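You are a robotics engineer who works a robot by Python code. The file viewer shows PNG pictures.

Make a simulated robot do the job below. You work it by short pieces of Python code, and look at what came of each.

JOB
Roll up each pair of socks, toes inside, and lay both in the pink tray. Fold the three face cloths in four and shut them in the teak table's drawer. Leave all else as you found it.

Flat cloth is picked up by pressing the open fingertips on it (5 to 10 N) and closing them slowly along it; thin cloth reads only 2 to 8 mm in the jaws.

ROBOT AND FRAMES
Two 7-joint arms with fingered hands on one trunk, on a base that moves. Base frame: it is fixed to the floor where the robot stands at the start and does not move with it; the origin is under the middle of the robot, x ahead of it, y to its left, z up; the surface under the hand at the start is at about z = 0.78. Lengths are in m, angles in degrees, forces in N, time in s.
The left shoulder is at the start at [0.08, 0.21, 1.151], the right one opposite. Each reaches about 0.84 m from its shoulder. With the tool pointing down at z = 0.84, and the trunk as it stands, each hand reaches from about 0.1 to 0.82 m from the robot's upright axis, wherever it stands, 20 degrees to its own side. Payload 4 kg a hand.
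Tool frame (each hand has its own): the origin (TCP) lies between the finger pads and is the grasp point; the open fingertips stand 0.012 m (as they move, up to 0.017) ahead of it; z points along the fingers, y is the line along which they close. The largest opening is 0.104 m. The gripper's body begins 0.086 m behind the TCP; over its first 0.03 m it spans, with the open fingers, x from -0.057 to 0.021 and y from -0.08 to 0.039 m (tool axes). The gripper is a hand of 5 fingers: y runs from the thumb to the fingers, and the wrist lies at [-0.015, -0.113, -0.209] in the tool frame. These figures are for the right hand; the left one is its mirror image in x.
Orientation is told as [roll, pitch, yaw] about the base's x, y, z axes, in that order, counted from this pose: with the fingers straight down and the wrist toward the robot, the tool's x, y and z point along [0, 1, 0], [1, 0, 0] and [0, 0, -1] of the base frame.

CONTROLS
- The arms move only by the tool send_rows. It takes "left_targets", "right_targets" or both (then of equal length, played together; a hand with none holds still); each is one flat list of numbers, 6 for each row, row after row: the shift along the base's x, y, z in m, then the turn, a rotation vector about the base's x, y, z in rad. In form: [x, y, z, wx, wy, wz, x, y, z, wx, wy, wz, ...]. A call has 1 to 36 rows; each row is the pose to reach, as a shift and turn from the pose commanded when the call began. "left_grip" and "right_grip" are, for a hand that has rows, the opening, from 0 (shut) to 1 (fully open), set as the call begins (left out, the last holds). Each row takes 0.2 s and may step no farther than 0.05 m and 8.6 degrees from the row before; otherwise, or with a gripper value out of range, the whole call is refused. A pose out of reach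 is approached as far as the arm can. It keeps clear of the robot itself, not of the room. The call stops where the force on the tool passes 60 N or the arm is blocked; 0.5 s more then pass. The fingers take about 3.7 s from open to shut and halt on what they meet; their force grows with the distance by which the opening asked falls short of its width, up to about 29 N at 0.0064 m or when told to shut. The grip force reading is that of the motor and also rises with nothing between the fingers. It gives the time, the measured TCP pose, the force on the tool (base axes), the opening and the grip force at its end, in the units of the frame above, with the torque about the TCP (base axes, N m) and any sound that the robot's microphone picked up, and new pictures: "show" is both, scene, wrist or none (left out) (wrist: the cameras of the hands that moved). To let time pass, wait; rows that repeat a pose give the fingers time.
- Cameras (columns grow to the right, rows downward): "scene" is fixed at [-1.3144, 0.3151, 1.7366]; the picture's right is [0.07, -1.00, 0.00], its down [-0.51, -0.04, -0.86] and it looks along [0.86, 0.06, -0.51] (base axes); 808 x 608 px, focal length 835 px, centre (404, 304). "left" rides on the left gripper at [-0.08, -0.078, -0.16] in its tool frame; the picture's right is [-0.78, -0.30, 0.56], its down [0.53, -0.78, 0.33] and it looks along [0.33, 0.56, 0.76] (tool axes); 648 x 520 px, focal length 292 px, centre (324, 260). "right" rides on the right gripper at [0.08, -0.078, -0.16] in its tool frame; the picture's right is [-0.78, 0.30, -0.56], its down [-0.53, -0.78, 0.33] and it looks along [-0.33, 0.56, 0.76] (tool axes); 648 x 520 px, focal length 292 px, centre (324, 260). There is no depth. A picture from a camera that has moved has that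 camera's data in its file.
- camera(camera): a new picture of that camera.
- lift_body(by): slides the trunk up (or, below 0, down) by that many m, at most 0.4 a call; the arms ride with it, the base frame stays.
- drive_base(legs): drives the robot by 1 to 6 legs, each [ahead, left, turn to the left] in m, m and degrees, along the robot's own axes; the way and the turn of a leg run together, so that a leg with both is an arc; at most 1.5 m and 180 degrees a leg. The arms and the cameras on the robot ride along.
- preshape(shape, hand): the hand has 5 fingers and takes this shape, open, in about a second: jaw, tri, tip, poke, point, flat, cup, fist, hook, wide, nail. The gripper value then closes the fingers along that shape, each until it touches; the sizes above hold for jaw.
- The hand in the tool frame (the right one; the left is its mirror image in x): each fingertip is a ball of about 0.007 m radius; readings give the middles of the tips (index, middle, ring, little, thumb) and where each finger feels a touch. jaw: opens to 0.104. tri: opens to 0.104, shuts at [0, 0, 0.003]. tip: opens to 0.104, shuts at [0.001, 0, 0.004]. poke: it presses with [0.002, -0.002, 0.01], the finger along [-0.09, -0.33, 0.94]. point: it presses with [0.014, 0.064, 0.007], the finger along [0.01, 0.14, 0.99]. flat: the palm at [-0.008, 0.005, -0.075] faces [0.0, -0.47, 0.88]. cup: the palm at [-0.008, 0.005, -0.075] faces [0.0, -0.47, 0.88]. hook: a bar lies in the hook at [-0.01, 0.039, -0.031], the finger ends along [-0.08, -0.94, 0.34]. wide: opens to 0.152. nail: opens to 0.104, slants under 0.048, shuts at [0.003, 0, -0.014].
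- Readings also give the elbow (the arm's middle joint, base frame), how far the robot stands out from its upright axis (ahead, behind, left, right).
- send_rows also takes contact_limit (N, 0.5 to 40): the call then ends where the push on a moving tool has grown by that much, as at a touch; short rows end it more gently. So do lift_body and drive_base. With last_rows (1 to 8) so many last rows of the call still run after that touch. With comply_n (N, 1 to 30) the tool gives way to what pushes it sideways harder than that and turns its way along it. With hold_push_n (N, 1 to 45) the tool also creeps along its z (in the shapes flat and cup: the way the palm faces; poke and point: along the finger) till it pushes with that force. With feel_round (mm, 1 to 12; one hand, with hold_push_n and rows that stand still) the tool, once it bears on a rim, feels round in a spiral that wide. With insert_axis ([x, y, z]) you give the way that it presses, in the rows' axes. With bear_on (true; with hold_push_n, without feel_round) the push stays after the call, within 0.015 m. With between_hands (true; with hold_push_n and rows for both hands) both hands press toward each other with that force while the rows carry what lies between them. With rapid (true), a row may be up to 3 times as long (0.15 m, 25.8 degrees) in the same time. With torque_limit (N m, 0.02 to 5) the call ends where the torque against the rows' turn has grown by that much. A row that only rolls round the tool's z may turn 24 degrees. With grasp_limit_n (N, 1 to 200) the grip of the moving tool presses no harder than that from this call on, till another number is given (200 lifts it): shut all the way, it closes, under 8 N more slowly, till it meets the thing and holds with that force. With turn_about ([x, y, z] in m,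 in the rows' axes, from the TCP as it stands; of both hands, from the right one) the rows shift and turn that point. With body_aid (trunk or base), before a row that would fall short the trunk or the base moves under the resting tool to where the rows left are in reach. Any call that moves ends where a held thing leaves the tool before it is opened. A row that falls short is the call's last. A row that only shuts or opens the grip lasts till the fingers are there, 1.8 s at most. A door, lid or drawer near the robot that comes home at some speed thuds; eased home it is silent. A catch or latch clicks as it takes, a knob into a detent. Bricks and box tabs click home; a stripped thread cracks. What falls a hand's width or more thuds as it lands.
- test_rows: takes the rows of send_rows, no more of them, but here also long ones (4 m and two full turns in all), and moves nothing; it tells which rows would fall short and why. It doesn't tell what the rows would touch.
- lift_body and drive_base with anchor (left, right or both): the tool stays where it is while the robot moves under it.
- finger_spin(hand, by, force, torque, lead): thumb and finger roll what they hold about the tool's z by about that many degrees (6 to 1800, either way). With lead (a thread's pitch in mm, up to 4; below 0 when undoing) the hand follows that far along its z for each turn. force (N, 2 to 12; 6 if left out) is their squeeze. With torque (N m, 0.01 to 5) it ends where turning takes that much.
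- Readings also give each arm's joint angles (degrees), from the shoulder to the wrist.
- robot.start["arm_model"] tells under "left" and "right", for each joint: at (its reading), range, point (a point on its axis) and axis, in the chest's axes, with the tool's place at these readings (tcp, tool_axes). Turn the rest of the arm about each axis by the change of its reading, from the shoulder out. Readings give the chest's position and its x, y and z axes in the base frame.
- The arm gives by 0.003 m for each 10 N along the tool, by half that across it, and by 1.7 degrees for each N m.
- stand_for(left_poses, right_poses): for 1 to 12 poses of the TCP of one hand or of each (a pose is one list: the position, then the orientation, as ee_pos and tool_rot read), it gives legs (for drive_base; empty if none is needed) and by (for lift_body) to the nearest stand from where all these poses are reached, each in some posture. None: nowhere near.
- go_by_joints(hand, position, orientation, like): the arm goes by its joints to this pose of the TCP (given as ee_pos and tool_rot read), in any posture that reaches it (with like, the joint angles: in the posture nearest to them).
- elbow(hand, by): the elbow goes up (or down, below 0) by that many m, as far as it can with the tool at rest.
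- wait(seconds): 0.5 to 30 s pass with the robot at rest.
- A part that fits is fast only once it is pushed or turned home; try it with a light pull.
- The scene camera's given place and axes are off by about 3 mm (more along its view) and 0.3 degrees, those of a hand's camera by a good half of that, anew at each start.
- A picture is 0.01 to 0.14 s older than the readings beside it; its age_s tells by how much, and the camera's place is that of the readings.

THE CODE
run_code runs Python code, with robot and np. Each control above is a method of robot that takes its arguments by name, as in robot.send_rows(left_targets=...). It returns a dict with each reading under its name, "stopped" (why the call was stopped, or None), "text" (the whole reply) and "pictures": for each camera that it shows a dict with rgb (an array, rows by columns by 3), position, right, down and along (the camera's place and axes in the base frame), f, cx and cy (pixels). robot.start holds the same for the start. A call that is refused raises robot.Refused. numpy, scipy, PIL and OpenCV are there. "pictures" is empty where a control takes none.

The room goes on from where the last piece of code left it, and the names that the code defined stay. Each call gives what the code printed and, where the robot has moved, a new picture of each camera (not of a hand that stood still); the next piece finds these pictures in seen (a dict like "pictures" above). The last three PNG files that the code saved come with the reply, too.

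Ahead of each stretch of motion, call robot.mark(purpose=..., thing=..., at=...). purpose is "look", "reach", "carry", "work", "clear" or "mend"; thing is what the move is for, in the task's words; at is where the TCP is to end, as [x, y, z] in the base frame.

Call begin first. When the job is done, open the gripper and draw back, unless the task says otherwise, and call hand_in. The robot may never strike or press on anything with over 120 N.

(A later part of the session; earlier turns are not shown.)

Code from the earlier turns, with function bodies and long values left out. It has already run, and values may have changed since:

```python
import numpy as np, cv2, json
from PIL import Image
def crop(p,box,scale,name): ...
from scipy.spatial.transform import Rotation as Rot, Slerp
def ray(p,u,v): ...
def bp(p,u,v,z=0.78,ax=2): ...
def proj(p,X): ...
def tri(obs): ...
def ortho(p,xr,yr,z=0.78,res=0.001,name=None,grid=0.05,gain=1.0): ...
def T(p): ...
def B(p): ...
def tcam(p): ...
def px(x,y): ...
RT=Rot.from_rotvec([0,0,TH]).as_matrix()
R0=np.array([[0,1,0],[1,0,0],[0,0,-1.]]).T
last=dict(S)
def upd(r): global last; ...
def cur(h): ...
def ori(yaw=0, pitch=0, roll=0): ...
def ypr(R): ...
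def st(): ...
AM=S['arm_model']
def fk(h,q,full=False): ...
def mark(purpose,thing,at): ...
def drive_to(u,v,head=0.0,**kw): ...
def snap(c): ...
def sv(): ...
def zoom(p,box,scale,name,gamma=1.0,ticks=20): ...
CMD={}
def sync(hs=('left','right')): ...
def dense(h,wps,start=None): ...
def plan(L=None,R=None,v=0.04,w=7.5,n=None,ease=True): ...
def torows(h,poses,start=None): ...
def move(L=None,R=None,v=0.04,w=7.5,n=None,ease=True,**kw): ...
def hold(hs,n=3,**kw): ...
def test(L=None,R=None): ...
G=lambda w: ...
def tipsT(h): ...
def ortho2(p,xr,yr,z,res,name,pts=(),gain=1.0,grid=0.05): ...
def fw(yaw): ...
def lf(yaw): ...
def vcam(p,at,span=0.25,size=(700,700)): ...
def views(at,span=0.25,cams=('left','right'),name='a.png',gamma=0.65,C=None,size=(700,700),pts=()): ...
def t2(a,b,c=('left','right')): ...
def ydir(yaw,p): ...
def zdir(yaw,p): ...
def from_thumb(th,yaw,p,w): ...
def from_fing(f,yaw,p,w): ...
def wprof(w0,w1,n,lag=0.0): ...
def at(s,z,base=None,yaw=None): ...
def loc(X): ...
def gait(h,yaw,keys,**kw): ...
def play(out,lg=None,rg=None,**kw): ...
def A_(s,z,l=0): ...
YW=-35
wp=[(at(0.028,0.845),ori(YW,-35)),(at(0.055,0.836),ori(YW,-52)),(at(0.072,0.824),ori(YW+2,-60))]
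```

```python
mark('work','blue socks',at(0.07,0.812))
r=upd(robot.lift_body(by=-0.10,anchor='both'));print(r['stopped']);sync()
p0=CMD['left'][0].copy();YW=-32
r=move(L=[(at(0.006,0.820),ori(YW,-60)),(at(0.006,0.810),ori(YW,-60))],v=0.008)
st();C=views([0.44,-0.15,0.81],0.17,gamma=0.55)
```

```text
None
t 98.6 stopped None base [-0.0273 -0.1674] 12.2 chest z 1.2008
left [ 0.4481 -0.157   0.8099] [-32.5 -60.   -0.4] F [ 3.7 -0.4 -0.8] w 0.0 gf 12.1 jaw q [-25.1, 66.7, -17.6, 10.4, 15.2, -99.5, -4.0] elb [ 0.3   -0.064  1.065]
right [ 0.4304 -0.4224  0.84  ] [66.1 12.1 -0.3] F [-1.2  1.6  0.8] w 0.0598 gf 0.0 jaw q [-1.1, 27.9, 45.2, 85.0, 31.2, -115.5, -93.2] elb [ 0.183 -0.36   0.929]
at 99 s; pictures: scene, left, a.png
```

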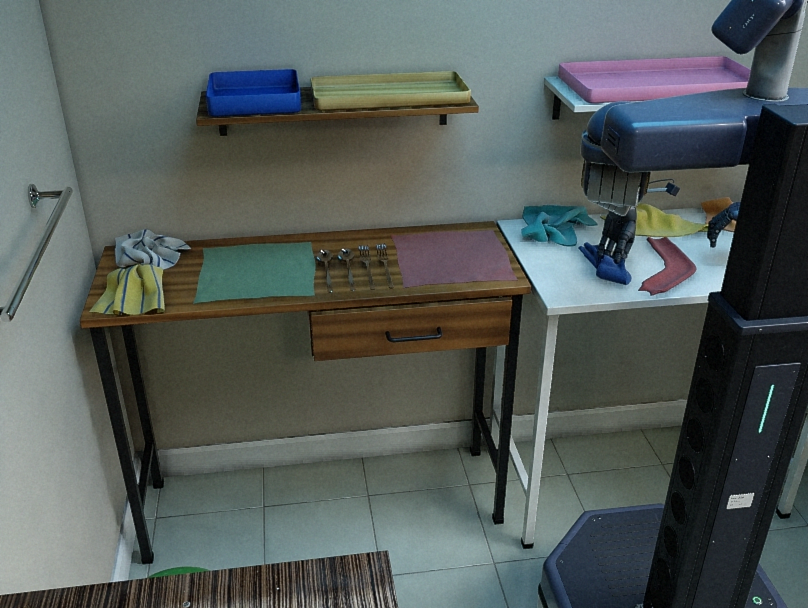

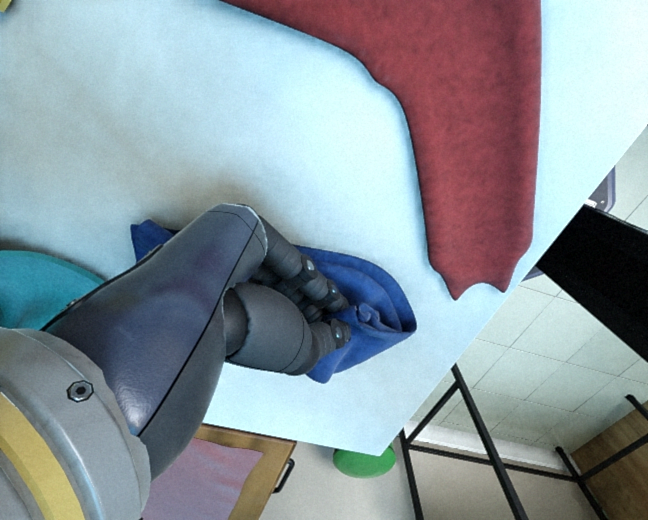

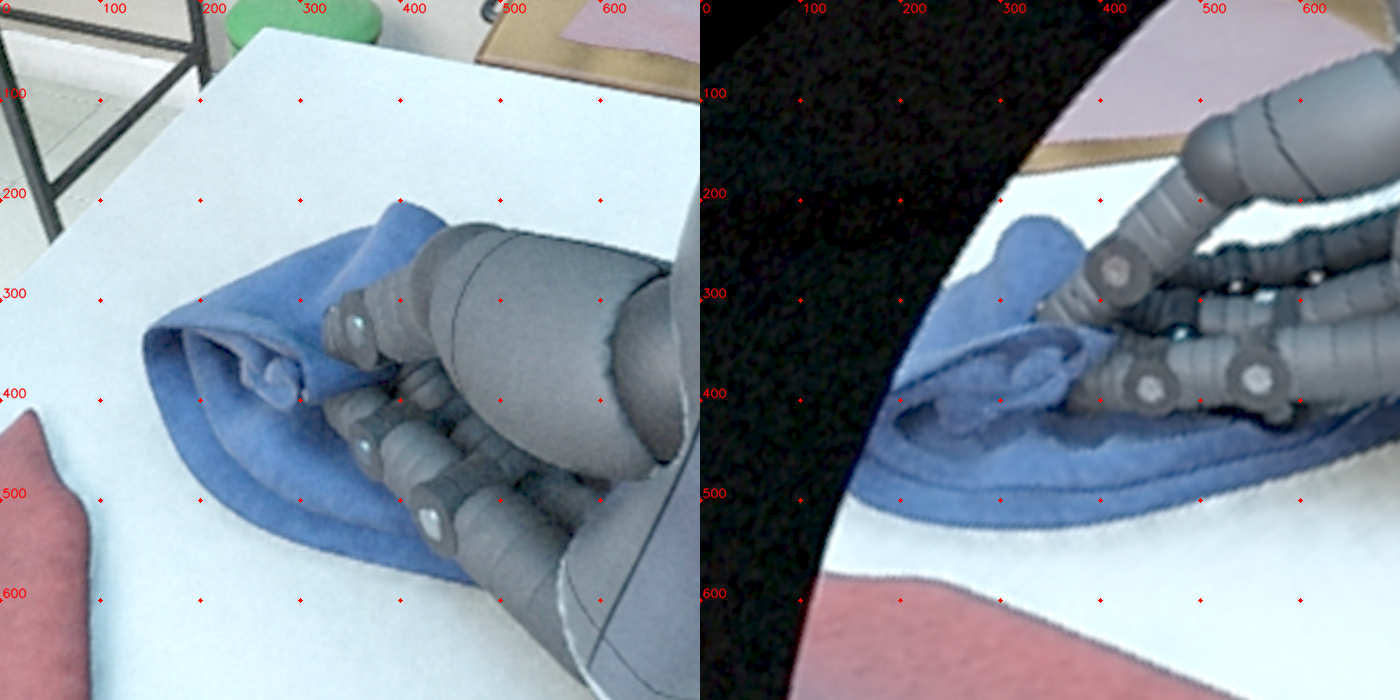

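```python
def gaitF(h,wt,pts,n=None,**kw):
    w0=last[h+'_width'];p,R=CMD[h];y0,pit0,_=ypr(R)
    f0=p+(w0/2+0.0075)*ydir(y0,pit0)+0.004*zdir(y0,pit0)
    F=np.array([f0]+[q[0] for q in pts]);PI=np.array([pit0]+[q[1] for q in pts]);YA=np.array([y0]+[q[2] for q in pts])
    n=n or int(np.ceil(max(abs(wt-w0)/0.0056+0.5,len(pts)*np.hypot(np.diff(PI),np.diff(YA)).max()/7.0,len(pts)*np.linalg.norm(np.diff(F,axis=0),axis=1).max()/0.012,2)))
    k=np.linspace(0,1,len(PI));s=np.arange(1,n+1)/n;ws=wprof(w0,wt,n,0.05)
    f=np.stack([np.interp(s,k,F[:,j]) for j in range(3)],1);pi=np.interp(s,k,PI);ya=np.interp(s,k,YA)
    return play({h:[(from_fing(f[i],ya[i],pi[i],ws[i]),ori(ya[i],pi[i])) for i in range(n)]},**{h[0]+'g':G(wt)},**kw)
def fpt(h):
    w0=last[h+'_width'];p,R=CMD[h];y0,pit0,_=ypr(R);return p+(w0/2+0.0075)*ydir(y0,pit0)+0.004*zdir(y0,pit0)
b0=fpt('left');print(b0)
mark('work','blue socks',A_(0.0,0.84))
r=gaitF('left',0.05,[(A_(0.0,0.807),-58,-32),(A_(0.007,0.812),-48,-30),(A_(0.018,0.817),-36,-27),(A_(0.028,0.826),-22,-22),(A_(0.030,0.842),-6,-16)],n=13)
st();C=views([0.45,-0.15,0.80],0.19,gamma=0.55)
ortho2(C['left'],(0.3,0.66),(-0.30,0.0),0.795,0.0005,'b.png',gain=1.3,pts=tipsT('left'));
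```

```text
[ 0.4478 -0.157   0.8015]
t 101.7 stopped None base [-0.0273 -0.1674] 12.2 chest z 1.2008
left [ 0.4421 -0.1644  0.8493] [-16.   -6.   -0.1] F [ 0.5 -1.1 -1.7] w 0.0508 gf 0.0 jaw q [-14.1, 21.9, -19.0, 96.5, -1.9, -87.5, 17.1] elb [0.148 0.027 0.916]
right [ 0.4302 -0.422   0.8401] [66.1 12.1 -0.3] F [-1.2  1.9  0.9] w 0.0598 gf 0.0 jaw q [-1.1, 28.0, 45.2, 84.8, 31.1, -115.4, -93.3] elb [ 0.183 -0.36   0.929]
at 102 s; pictures: scene, left, a.png, b.png
```

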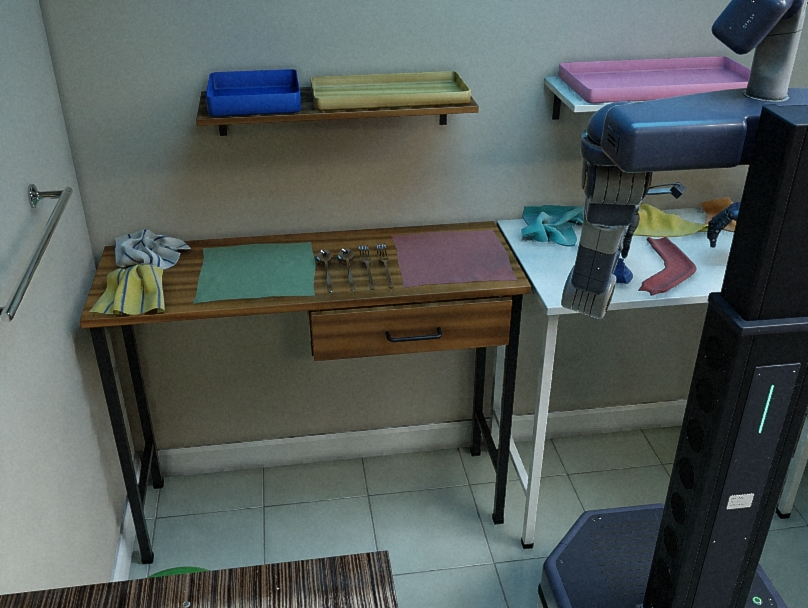

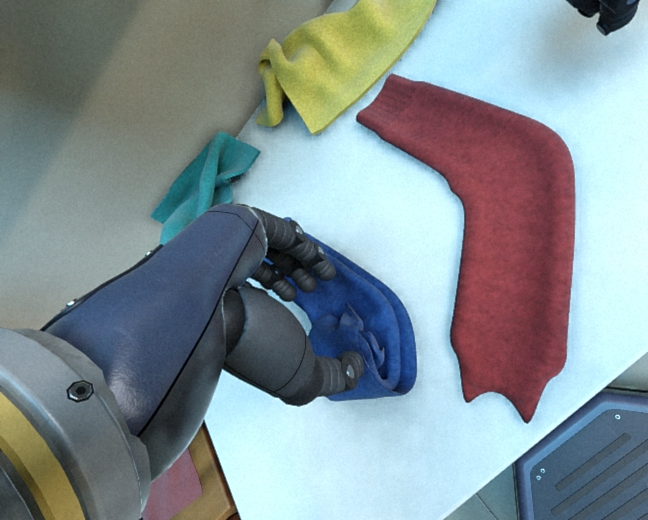

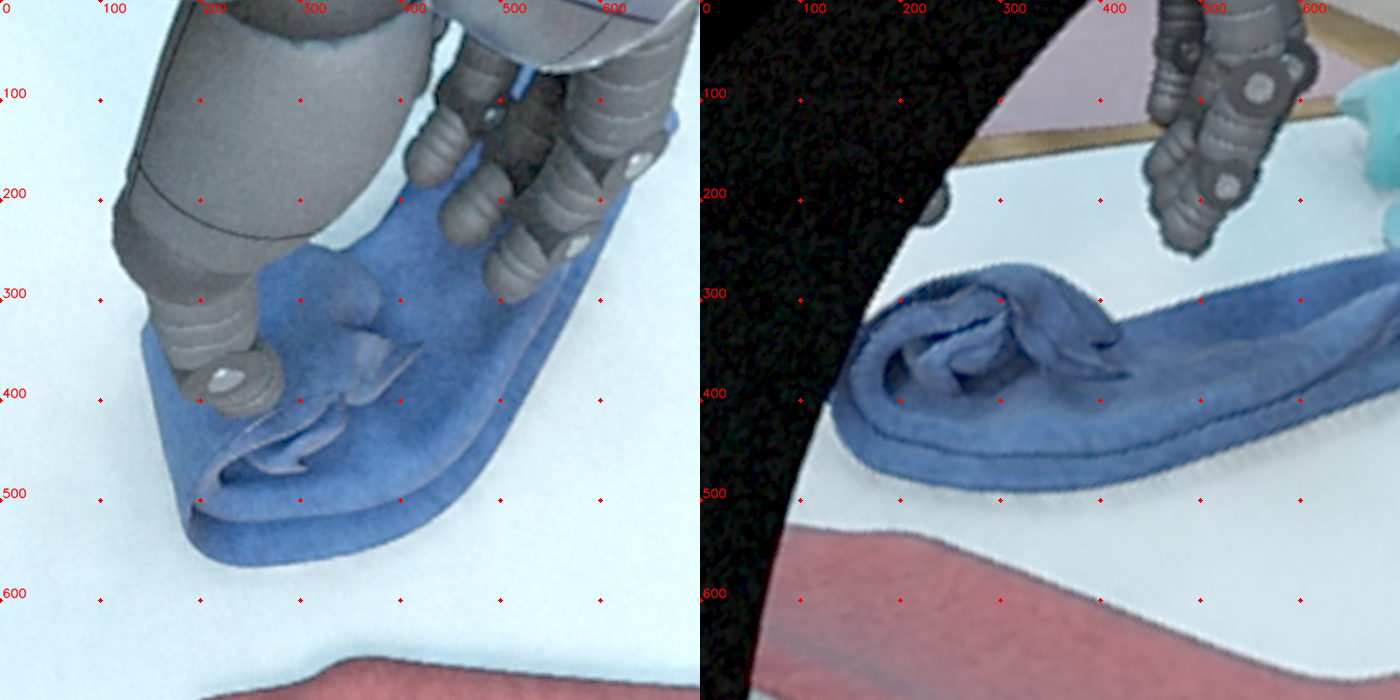

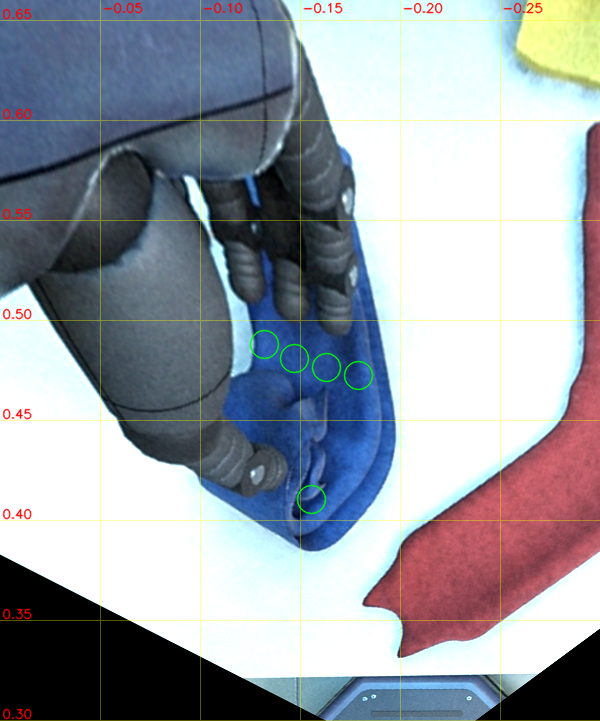

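```python
Image.fromarray(C['right']['rgb']).save('a.png')
P,Rt,pts,axs=fk('right',last['right_joint angles'],True)
ch=T(last['chest position']);print(pts+ch, C['right']['position'])
```

```text
[[ 0.0558 -0.3785  1.2708]
 [ 0.0559 -0.3785  1.2008]
 [ 0.0982 -0.3776  1.1214]
 [ 0.1844 -0.3615  0.9294]
 [ 0.241  -0.4296  0.9716]
 [ 0.3788 -0.5713  1.0225]
 [ 0.4008 -0.5231  0.9768]] [ 0.3125 -0.4899  0.9796]
at 102 s; pictures: a.png
```

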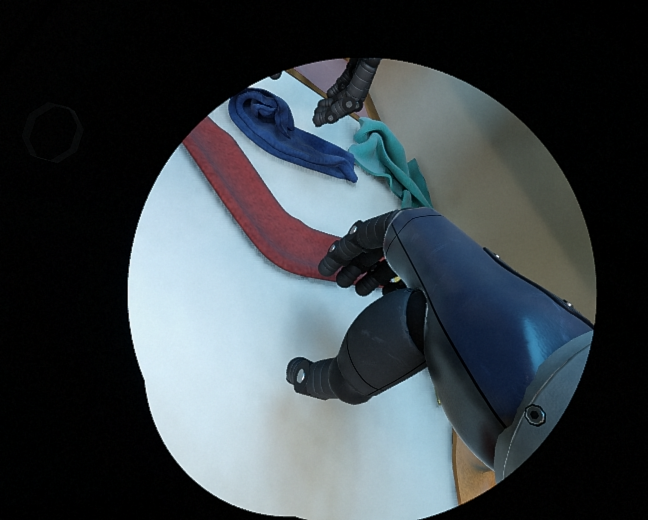

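```python
from scipy.optimize import least_squares
def chest():
    return T(last['chest position']), RT.T@np.array(last['chest axes']).T
def ik(h,p,R,q0,ch=None,wq=0.0005):
    c,Rc=ch or chest();pl=Rc.T@(np.array(p)-c);Rl=Rc.T@R
    rg=np.array(AM[h]['range']);q0=np.clip(np.array(q0,float),rg[:,0]+1,rg[:,1]-1)
    def f(q):
        P,Rt=fk(h,q);return np.r_[(P-pl)*10,Rot.from_matrix(Rt@Rl.T).as_rotvec()*3,wq*(q-q0)]
    s=least_squares(f,q0,bounds=(rg[:,0],rg[:,1]))
    P,Rt,pts,_=fk(h,s.x,True)
    return s.x,np.linalg.norm(P-pl),np.degrees(Rot.from_matrix(Rt@Rl.T).magnitude()),c+pts@Rc.T
p,R=CMD['right']
for q0 in ([10,20,10,85,40,-90,-80],[25,20,-20,85,60,-80,-80],[45,25,-45,85,70,-70,-70]):
    q,e,a,pts=ik('right',p,R,q0);print(q.round(0),round(e,4),round(a,1),pts[3])
```

```text
[  20.   23.   14.   85.   46. -109.  -84.] 0.0 0.0 [ 0.1503 -0.4066  0.9163]
[  41.   23.  -14.   85.   56. -102.  -79.] 0.0 0.0 [ 0.1268 -0.4465  0.9162]
[ 62.  28. -44.  85.  68. -93. -74.] 0.0 0.0 [ 0.1039 -0.4964  0.9281]
at 102 s; pictures: none, as the robot has not moved
```

```python
def goj(h,p,R,like=None):
    e=Rot.from_matrix(RT@R@R0.T).as_euler('xyz',degrees=True)
    kw={} if like is None else {'like':[float(x) for x in like]}
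    r=upd(robot.go_by_joints(hand=h,position=[float(x) for x in B(p)],orientation=[float(x) for x in e],**kw));sync([h]);return r
pW=np.array([0.44,-0.42,0.85]);oW=ori(72,18)
q,e,a,pts=ik('right',pW,oW,[60,22,-45,85,70,-90,-75]);print(q.round(0),e,a)
q0=np.array(last['right_joint angles']);c,Rc=chest()
print(np.array([c+Rc@fk('right',q0+(q-q0)*t)[0] for t in np.linspace(0,1,6)]))
mark('look','blue socks',pW)
r=goj('right',pW,oW,q)
YW=-30
b0=np.array([0.402,-0.128,0])-0.003*lf(YW)
mark('work','blue socks',A_(0.012,0.80))
wpL=[(from_thumb(A_(-0.014,0.825),-24,22,0.058),ori(-24,22)),(from_thumb(A_(-0.017,0.797),YW,40,0.058),ori(YW,40)),(from_thumb(A_(-0.014,0.7905),YW,50,0.058),ori(YW,50))]
r=move(L=wpL,v=0.02,lg=G(0.058))
st();print(tipsT('left'));C=views([0.43,-0.14,0.8],0.16,gamma=0.55)
```

```text
[ 59.  32. -42.  77.  77. -96. -80.] 1.2108098150259897e-05 0.002460702438224066
[[ 0.4297 -0.4233  0.8408]
 [ 0.4579 -0.4301  0.8649]
 [ 0.4723 -0.4321  0.8791]
 [ 0.4736 -0.4303  0.8809]
 [ 0.4626 -0.4261  0.8704]
 [ 0.44   -0.42    0.85  ]]
t 107.3 stopped None base [-0.0273 -0.1674] 12.2 chest z 1.2011
left [ 0.4066 -0.1332  0.8207] [-29.7  49.9  -0.2] F [-2.  -0.9  1.1] w 0.0567 gf 0.1 jaw q [-74.5, -29.4, 29.9, 96.4, 54.9, 20.3, -37.3] elb [0.001 0.197 0.948]
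right [ 0.44   -0.4205  0.8499] [72.1 18.   0.2] F [-1.4  3.7  1.9] w 0.0598 gf 0.1 jaw q [57.4, 31.5, -39.2, 76.6, 75.4, -96.9, -80.9] elb [ 0.123 -0.504  0.937]
[[ 0.4263 -0.151   0.8453]
 [ 0.4343 -0.1362  0.8452]
 [ 0.4406 -0.122   0.849 ]
 [ 0.4411 -0.1039  0.8583]
 [ 0.3881 -0.122   0.7907]]
at 107 s; pictures: scene, right, left, a.png
```

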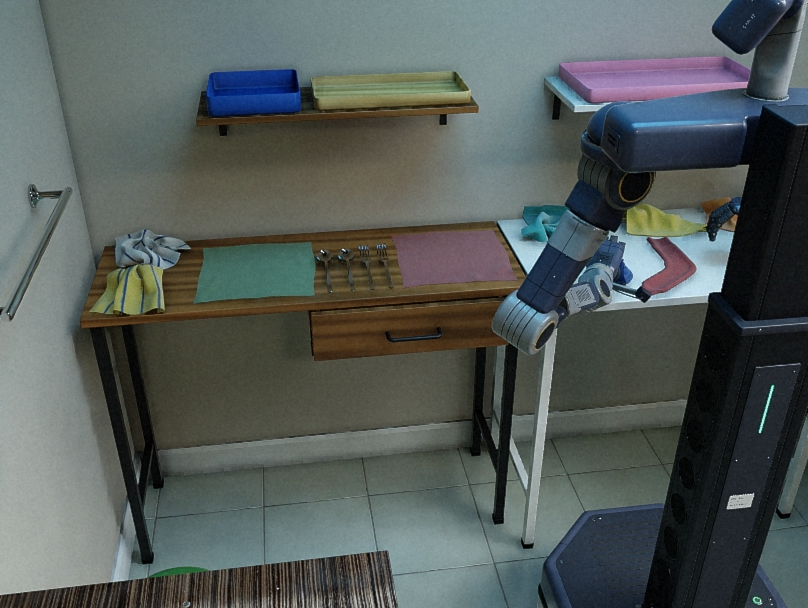

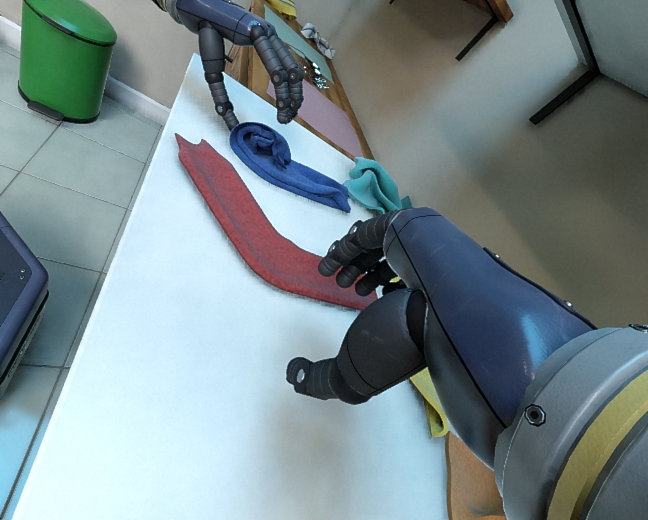

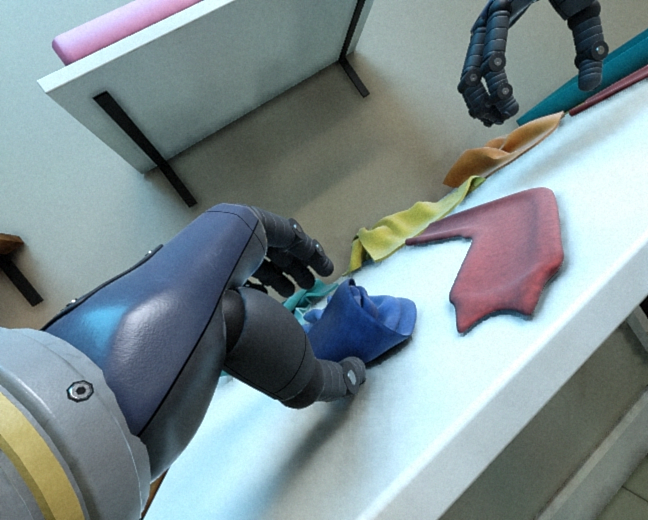

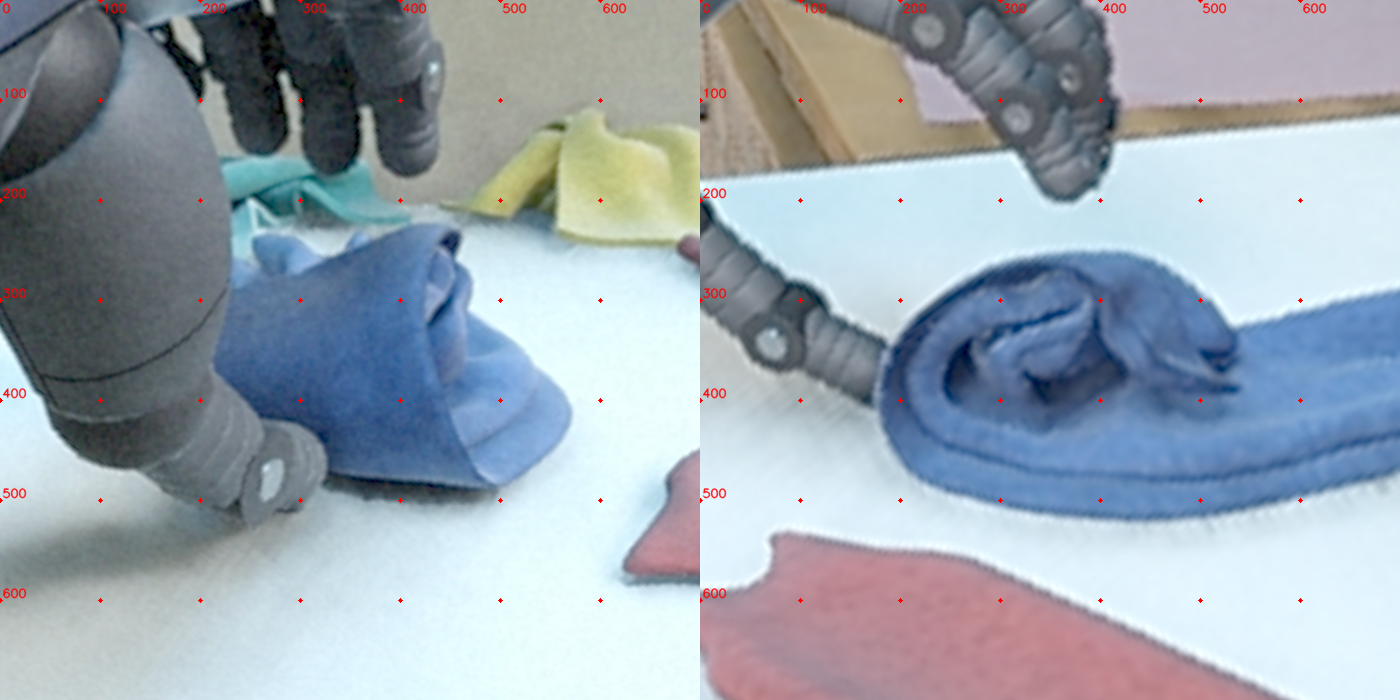

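```python
mark('work','blue socks',A_(0.014,0.80))
r=gait('left',YW,[(0.0,[(A_(-0.012,0.790),42),(A_(-0.003,0.790),35),(A_(0.007,0.790),38)])],grasp_limit_n=12)
r=hold(['left'],2)
print(last['left_width'],last['left_grasp_force'],last['left_fingertips'])
p0=CMD['left'][0].copy()
if last['left_grasp_force']>5:
    r=move(L=[(p0+[-0.014,0.004,0.014],ori(-28,26)),(p0+[-0.032,0.006,0.034],ori(-22,8)),(p0+[-0.032,0.002,0.052],ori(-16,-12))],v=0.014)
st();C=views([0.42,-0.14,0.81],0.18,gamma=0.55)
ortho2(C['left'],(0.3,0.66),(-0.30,0.0),0.795,0.0005,'b.png',gain=1.3,pts=tipsT('left'));
```

```text
> left_touch: [-, -, -, -, [-0.0038, -0.0175, 0.0126]]
  > left_touch: [-, -, -, -, [-0.0049, -0.0154, 0.013]]
0.0 12.6 [[-0.0082, 0.0059, 0.0043], [0.0106, 0.0066, 0.0047], [0.0273, -0.0001, 0.0018], [0.0427, 0.0019, -0.0126], [-0.0013, -0.0114, 0.0036]]
t 114.0 stopped None base [-0.0273 -0.1674] 12.2 chest z 1.2012
left [ 0.3774 -0.1343  0.8496] [-15.9 -12.2   0. ] F [ 1.6 -1.3 -2.4] w 0.0 gf 12.0 jaw q [-0.5, 16.1, -33.2, 107.6, 1.1, -97.4, 18.9] elb [0.121 0.054 0.908]
right [ 0.44   -0.4208  0.8498] [72.1 18.1  0.2] F [-1.6  4.   2. ] w 0.0598 gf 0.0 jaw q [57.4, 31.5, -39.2, 76.7, 75.3, -97.0, -80.9] elb [ 0.122 -0.504  0.937]
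at 114 s; pictures: scene, left, a.png, b.png
```

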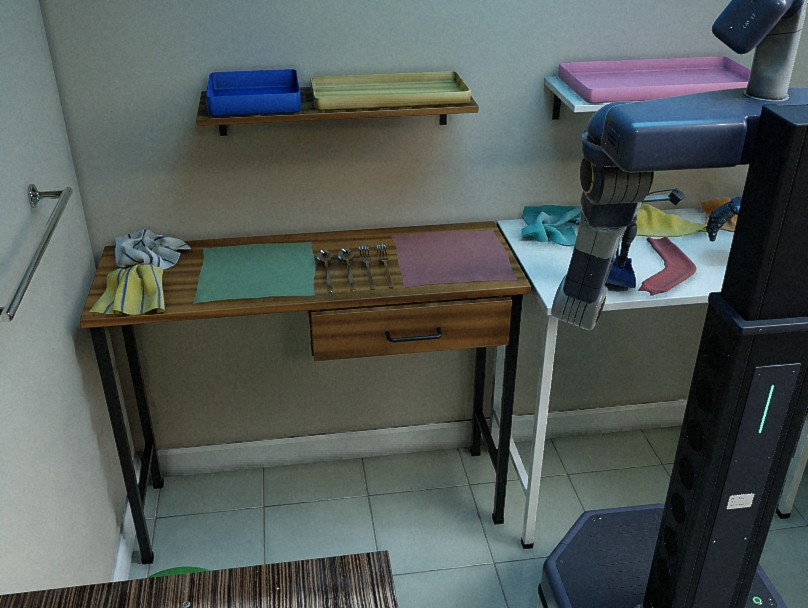

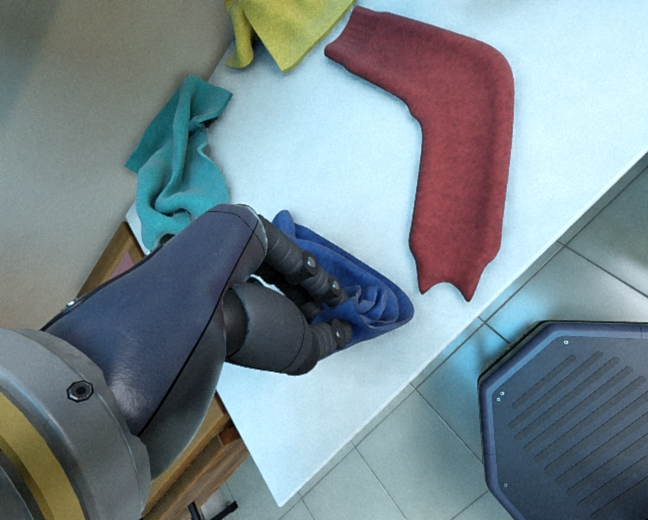

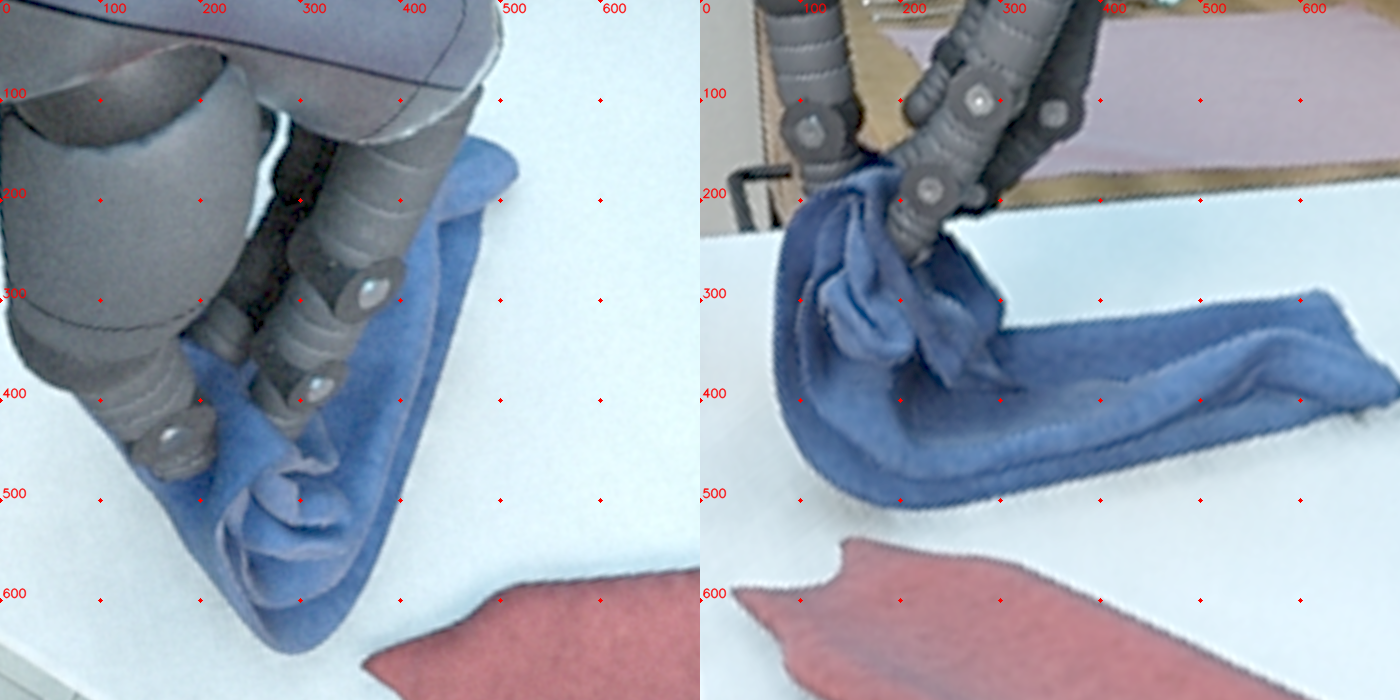

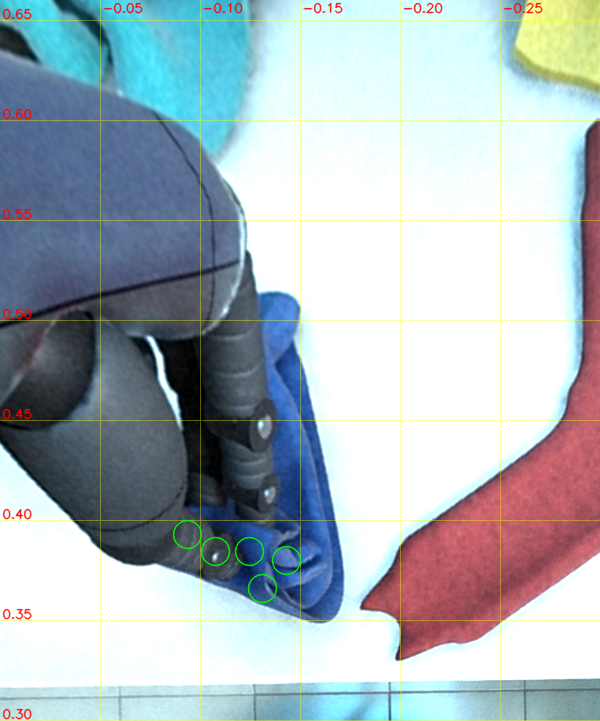

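```python
wp=[([0.398,-0.131,0.857],ori(-9,-28)),([0.424,-0.126,0.845],ori(-3,-44)),([0.438,-0.123,0.828],ori(1,-52)),([0.440,-0.1225,0.817],ori(2,-54))]
test(L=wp)
mark('work','blue socks',wp[-1][0])
r=move(L=wp,v=0.014)
st();C=views([0.43,-0.13,0.81],0.18,gamma=0.55)
```

```text
every row is in reach
left fingertips at the last pose, as now bent (base frame): [[0.457, -0.033, 0.809], [0.452, -0.014, 0.81], [0.448, 0.001, 0.817], [0.455, 0.019, 0.823], [0.446, -0.028, 0.824]]
t 116.4 stopped None base [-0.0273 -0.1674] 12.2 chest z 1.2012
left [ 0.4397 -0.1222  0.8168] [  1.8 -54.1  -0.2] F [ 1.4 -0.9 -0.7] w 0.0 gf 12.0 jaw q [-9.0, 48.9, -18.9, 47.3, 21.8, -109.8, 26.3] elb [0.267 0.017 0.99 ]
right [ 0.4401 -0.4208  0.8497] [72.1 18.1  0.2] F [-1.8  4.2  2.2] w 0.0598 gf 0.1 jaw q [57.5, 31.4, -39.2, 76.8, 75.3, -97.0, -80.9] elb [ 0.122 -0.504  0.937]
at 117 s; pictures: scene, left, a.png
```

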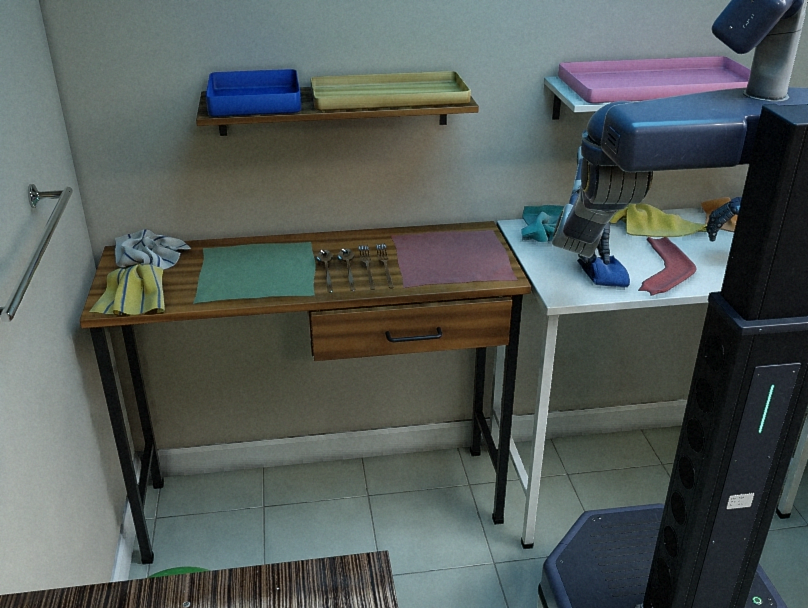

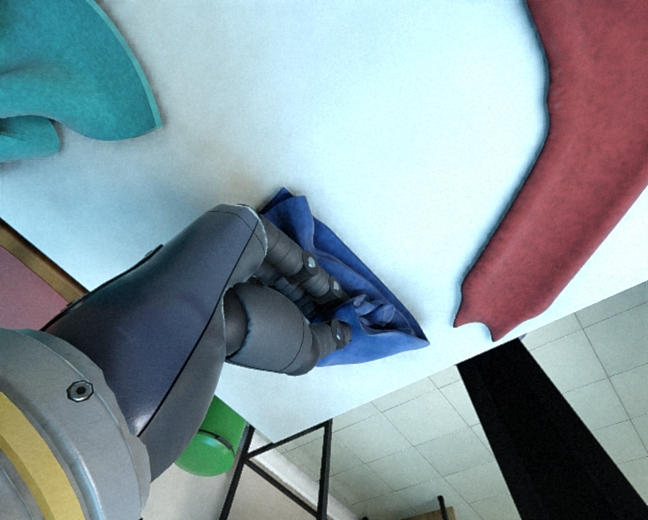

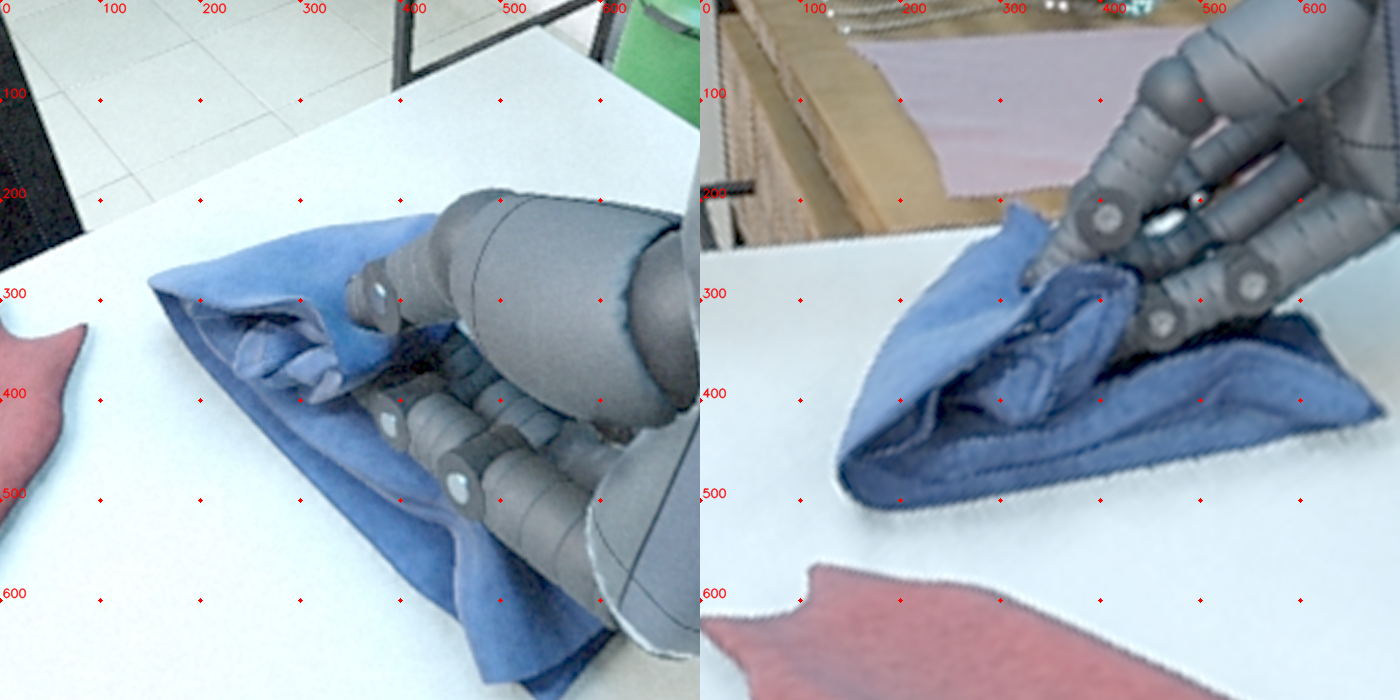

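```python
YW=5
p0=CMD['left'][0].copy()
mark('work','blue socks',at(-0.01,0.85))
r=move(L=[(at(-0.010,0.819),ori(3,-55)),(at(-0.014,0.813),ori(3,-55))],v=0.008)
b0=fpt('left');print(b0)
r=gaitF('left',0.06,[(A_(0.0,0.810),-54,3),(A_(0.008,0.815),-45,3),(A_(0.020,0.821),-33,3),(A_(0.031,0.832),-20,3),(A_(0.033,0.85),-4,2)],n=13)
st();C=views([0.43,-0.13,0.80],0.18,gamma=0.55)
ortho2(C['left'],(0.3,0.6),(-0.25,0.0),0.80,0.0005,'b.png',gain=1.3,pts=tipsT('left'));
```

```text
[ 0.4271 -0.1237  0.8046]
t 120.8 stopped None base [-0.0273 -0.1674] 12.2 chest z 1.2007
left [ 0.4229 -0.1222  0.8563] [ 1.8 -4.1 -0.2] F [ 0.3 -0.7 -1.2] w 0.0601 gf 0.0 jaw q [-1.1, 17.6, -34.0, 105.1, -9.7, -92.9, 35.2] elb [0.129 0.053 0.91 ]
right [ 0.44   -0.4207  0.8498] [72.1 18.1  0.2] F [-1.6  3.8  2.3] w 0.0598 gf 0.0 jaw q [57.4, 31.5, -39.2, 76.7, 75.4, -97.0, -80.9] elb [ 0.123 -0.504  0.937]
at 121 s; pictures: scene, left, a.png, b.png
```

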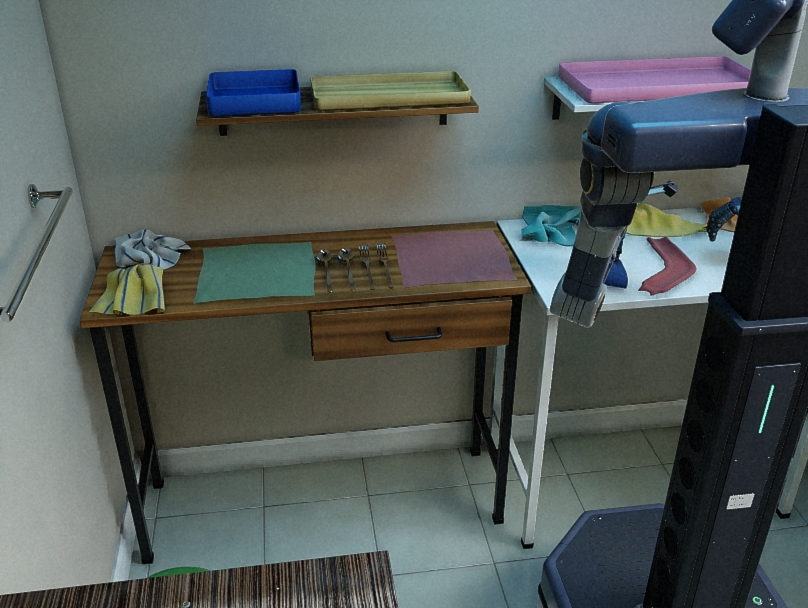

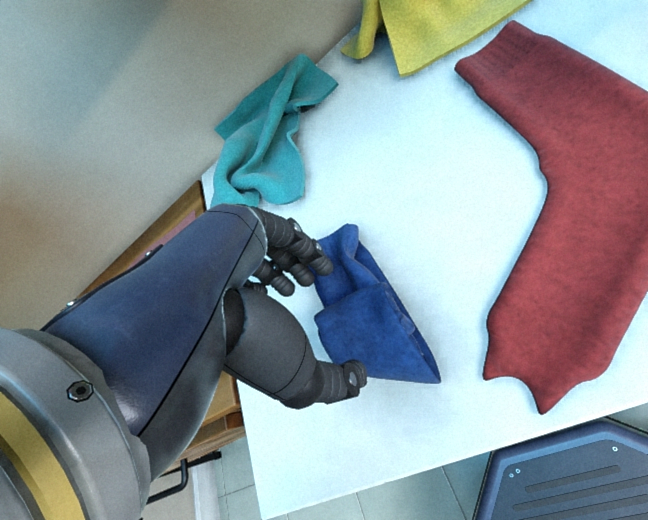

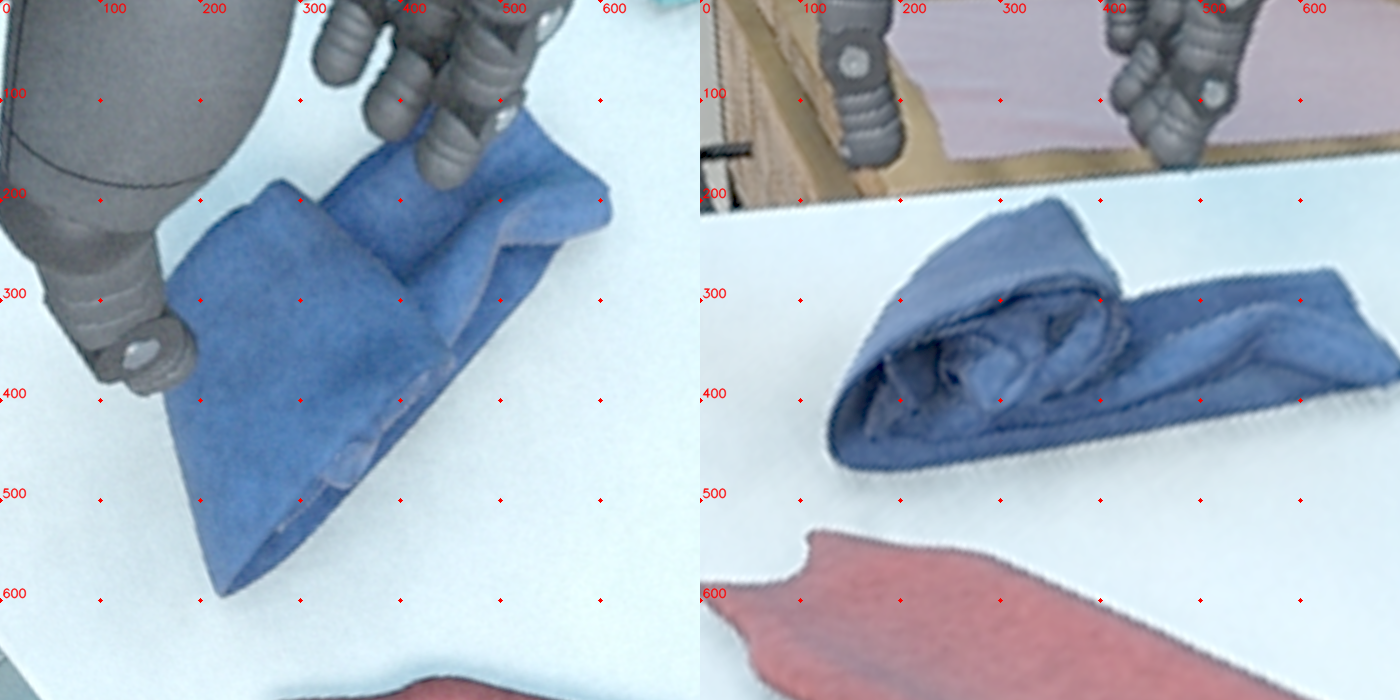

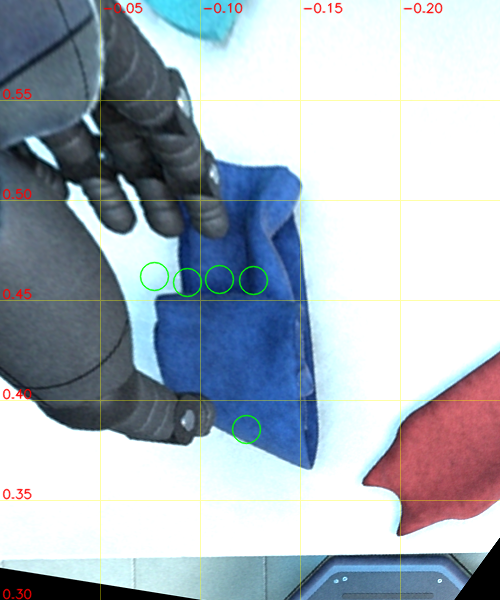

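```python
YW=-6
b0=np.array([0.377,-0.128,0])
mark('work','blue socks',A_(0.02,0.80))
wpL=[(from_thumb(A_(-0.014,0.826),-1,22,0.068),ori(-1,22)),(from_thumb(A_(-0.018,0.797),YW,38,0.068),ori(YW,38)),(from_thumb(A_(-0.013,0.7905),YW,46,0.068),ori(YW,46))]
test(L=wpL)
r=move(L=wpL,v=0.02,lg=G(0.068))
r=gait('left',YW,[(0.0,[(A_(-0.008,0.790),40),(A_(0.003,0.790),35),(A_(0.015,0.790),38)])],grasp_limit_n=12)
r=hold(['left'],2)
st();print(last['left_fingertips']);C=views([0.43,-0.13,0.8],0.17,gamma=0.55)
```

```text
every row is in reach
left fingertips at the last pose, as now bent (base frame): [[0.438, -0.045, 0.846], [0.436, -0.028, 0.848], [0.431, -0.012, 0.849], [0.423, 0.003, 0.86], [0.385, -0.045, 0.793]]
t 127.3 stopped None base [-0.0273 -0.1674] 12.2 chest z 1.2014
left [ 0.3958 -0.1301  0.8003] [-6.5 38.   0.3] F [-1.5 -1.   7. ] w 0.0 gf 11.6 jaw q [5.2, -24.9, -32.3, 99.6, -91.5, -20.7, 82.9] elb [-0.087  0.042  0.936]
right [ 0.4398 -0.4208  0.8498] [72.1 18.1  0.2] F [-1.6  3.6  2.6] w 0.0598 gf 0.0 jaw q [57.3, 31.6, -39.3, 76.4, 75.4, -96.8, -81.0] elb [ 0.123 -0.504  0.938]
[[-0.0063, 0.009, 0.0049], [0.0109, 0.0084, 0.0054], [0.0276, 0.002, 0.0012], [0.0434, 0.0018, -0.0115], [-0.0012, -0.0106, 0.0034]]
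at 129 s; pictures: scene, left, a.png
```

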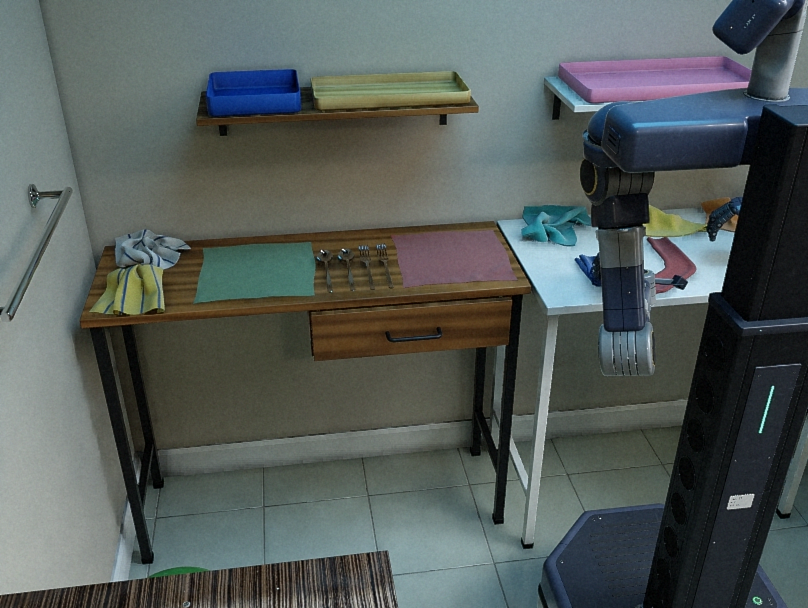

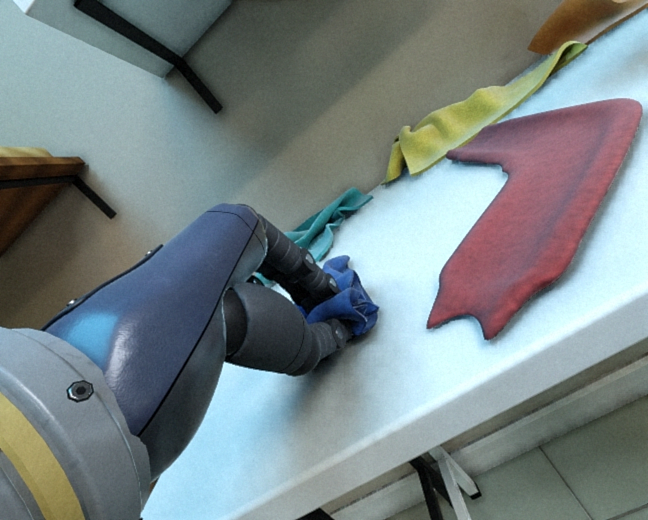

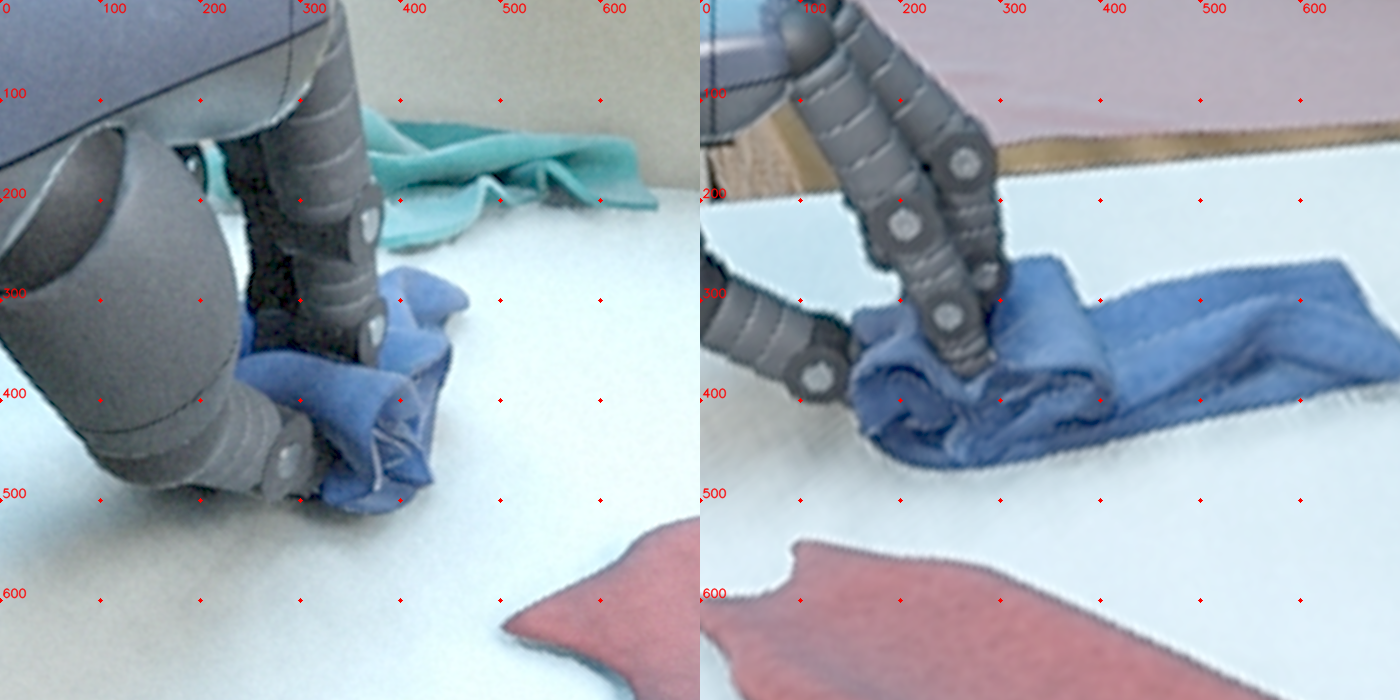

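```python
wp=[([0.395,-0.130,0.818],ori(-4,15)),([0.408,-0.128,0.835],ori(0,-12)),([0.432,-0.124,0.838],ori(3,-35)),([0.455,-0.121,0.829],ori(5,-50)),([0.463,-0.120,0.818],ori(5,-54))]
test(L=wp)
mark('work','blue socks',wp[-1][0])
r=move(L=wp,v=0.014)
st();C=views([0.44,-0.13,0.81],0.17,gamma=0.55)
```

```text
every row is in reach
left fingertips at the last pose, as now bent (base frame): [[0.48, -0.023, 0.809], [0.475, -0.007, 0.809], [0.47, 0.009, 0.816], [0.475, 0.027, 0.823], [0.469, -0.021, 0.825]]
t 133.4 stopped None base [-0.0273 -0.1674] 12.2 chest z 1.201
left [ 0.4627 -0.1197  0.8177] [  4.8 -54.2  -0.1] F [ 1.  -0.2 -0.8] w 0.0 gf 11.8 jaw q [-6.5, 54.3, -25.9, 39.4, 28.9, -105.7, 28.6] elb [0.287 0.026 1.011]
right [ 0.4401 -0.4207  0.8497] [72.1 18.1  0.2] F [-1.7  3.5  2.3] w 0.0598 gf 0.0 jaw q [57.5, 31.4, -39.2, 76.9, 75.3, -97.1, -80.9] elb [ 0.122 -0.504  0.937]
at 133 s; pictures: scene, left, a.png
```

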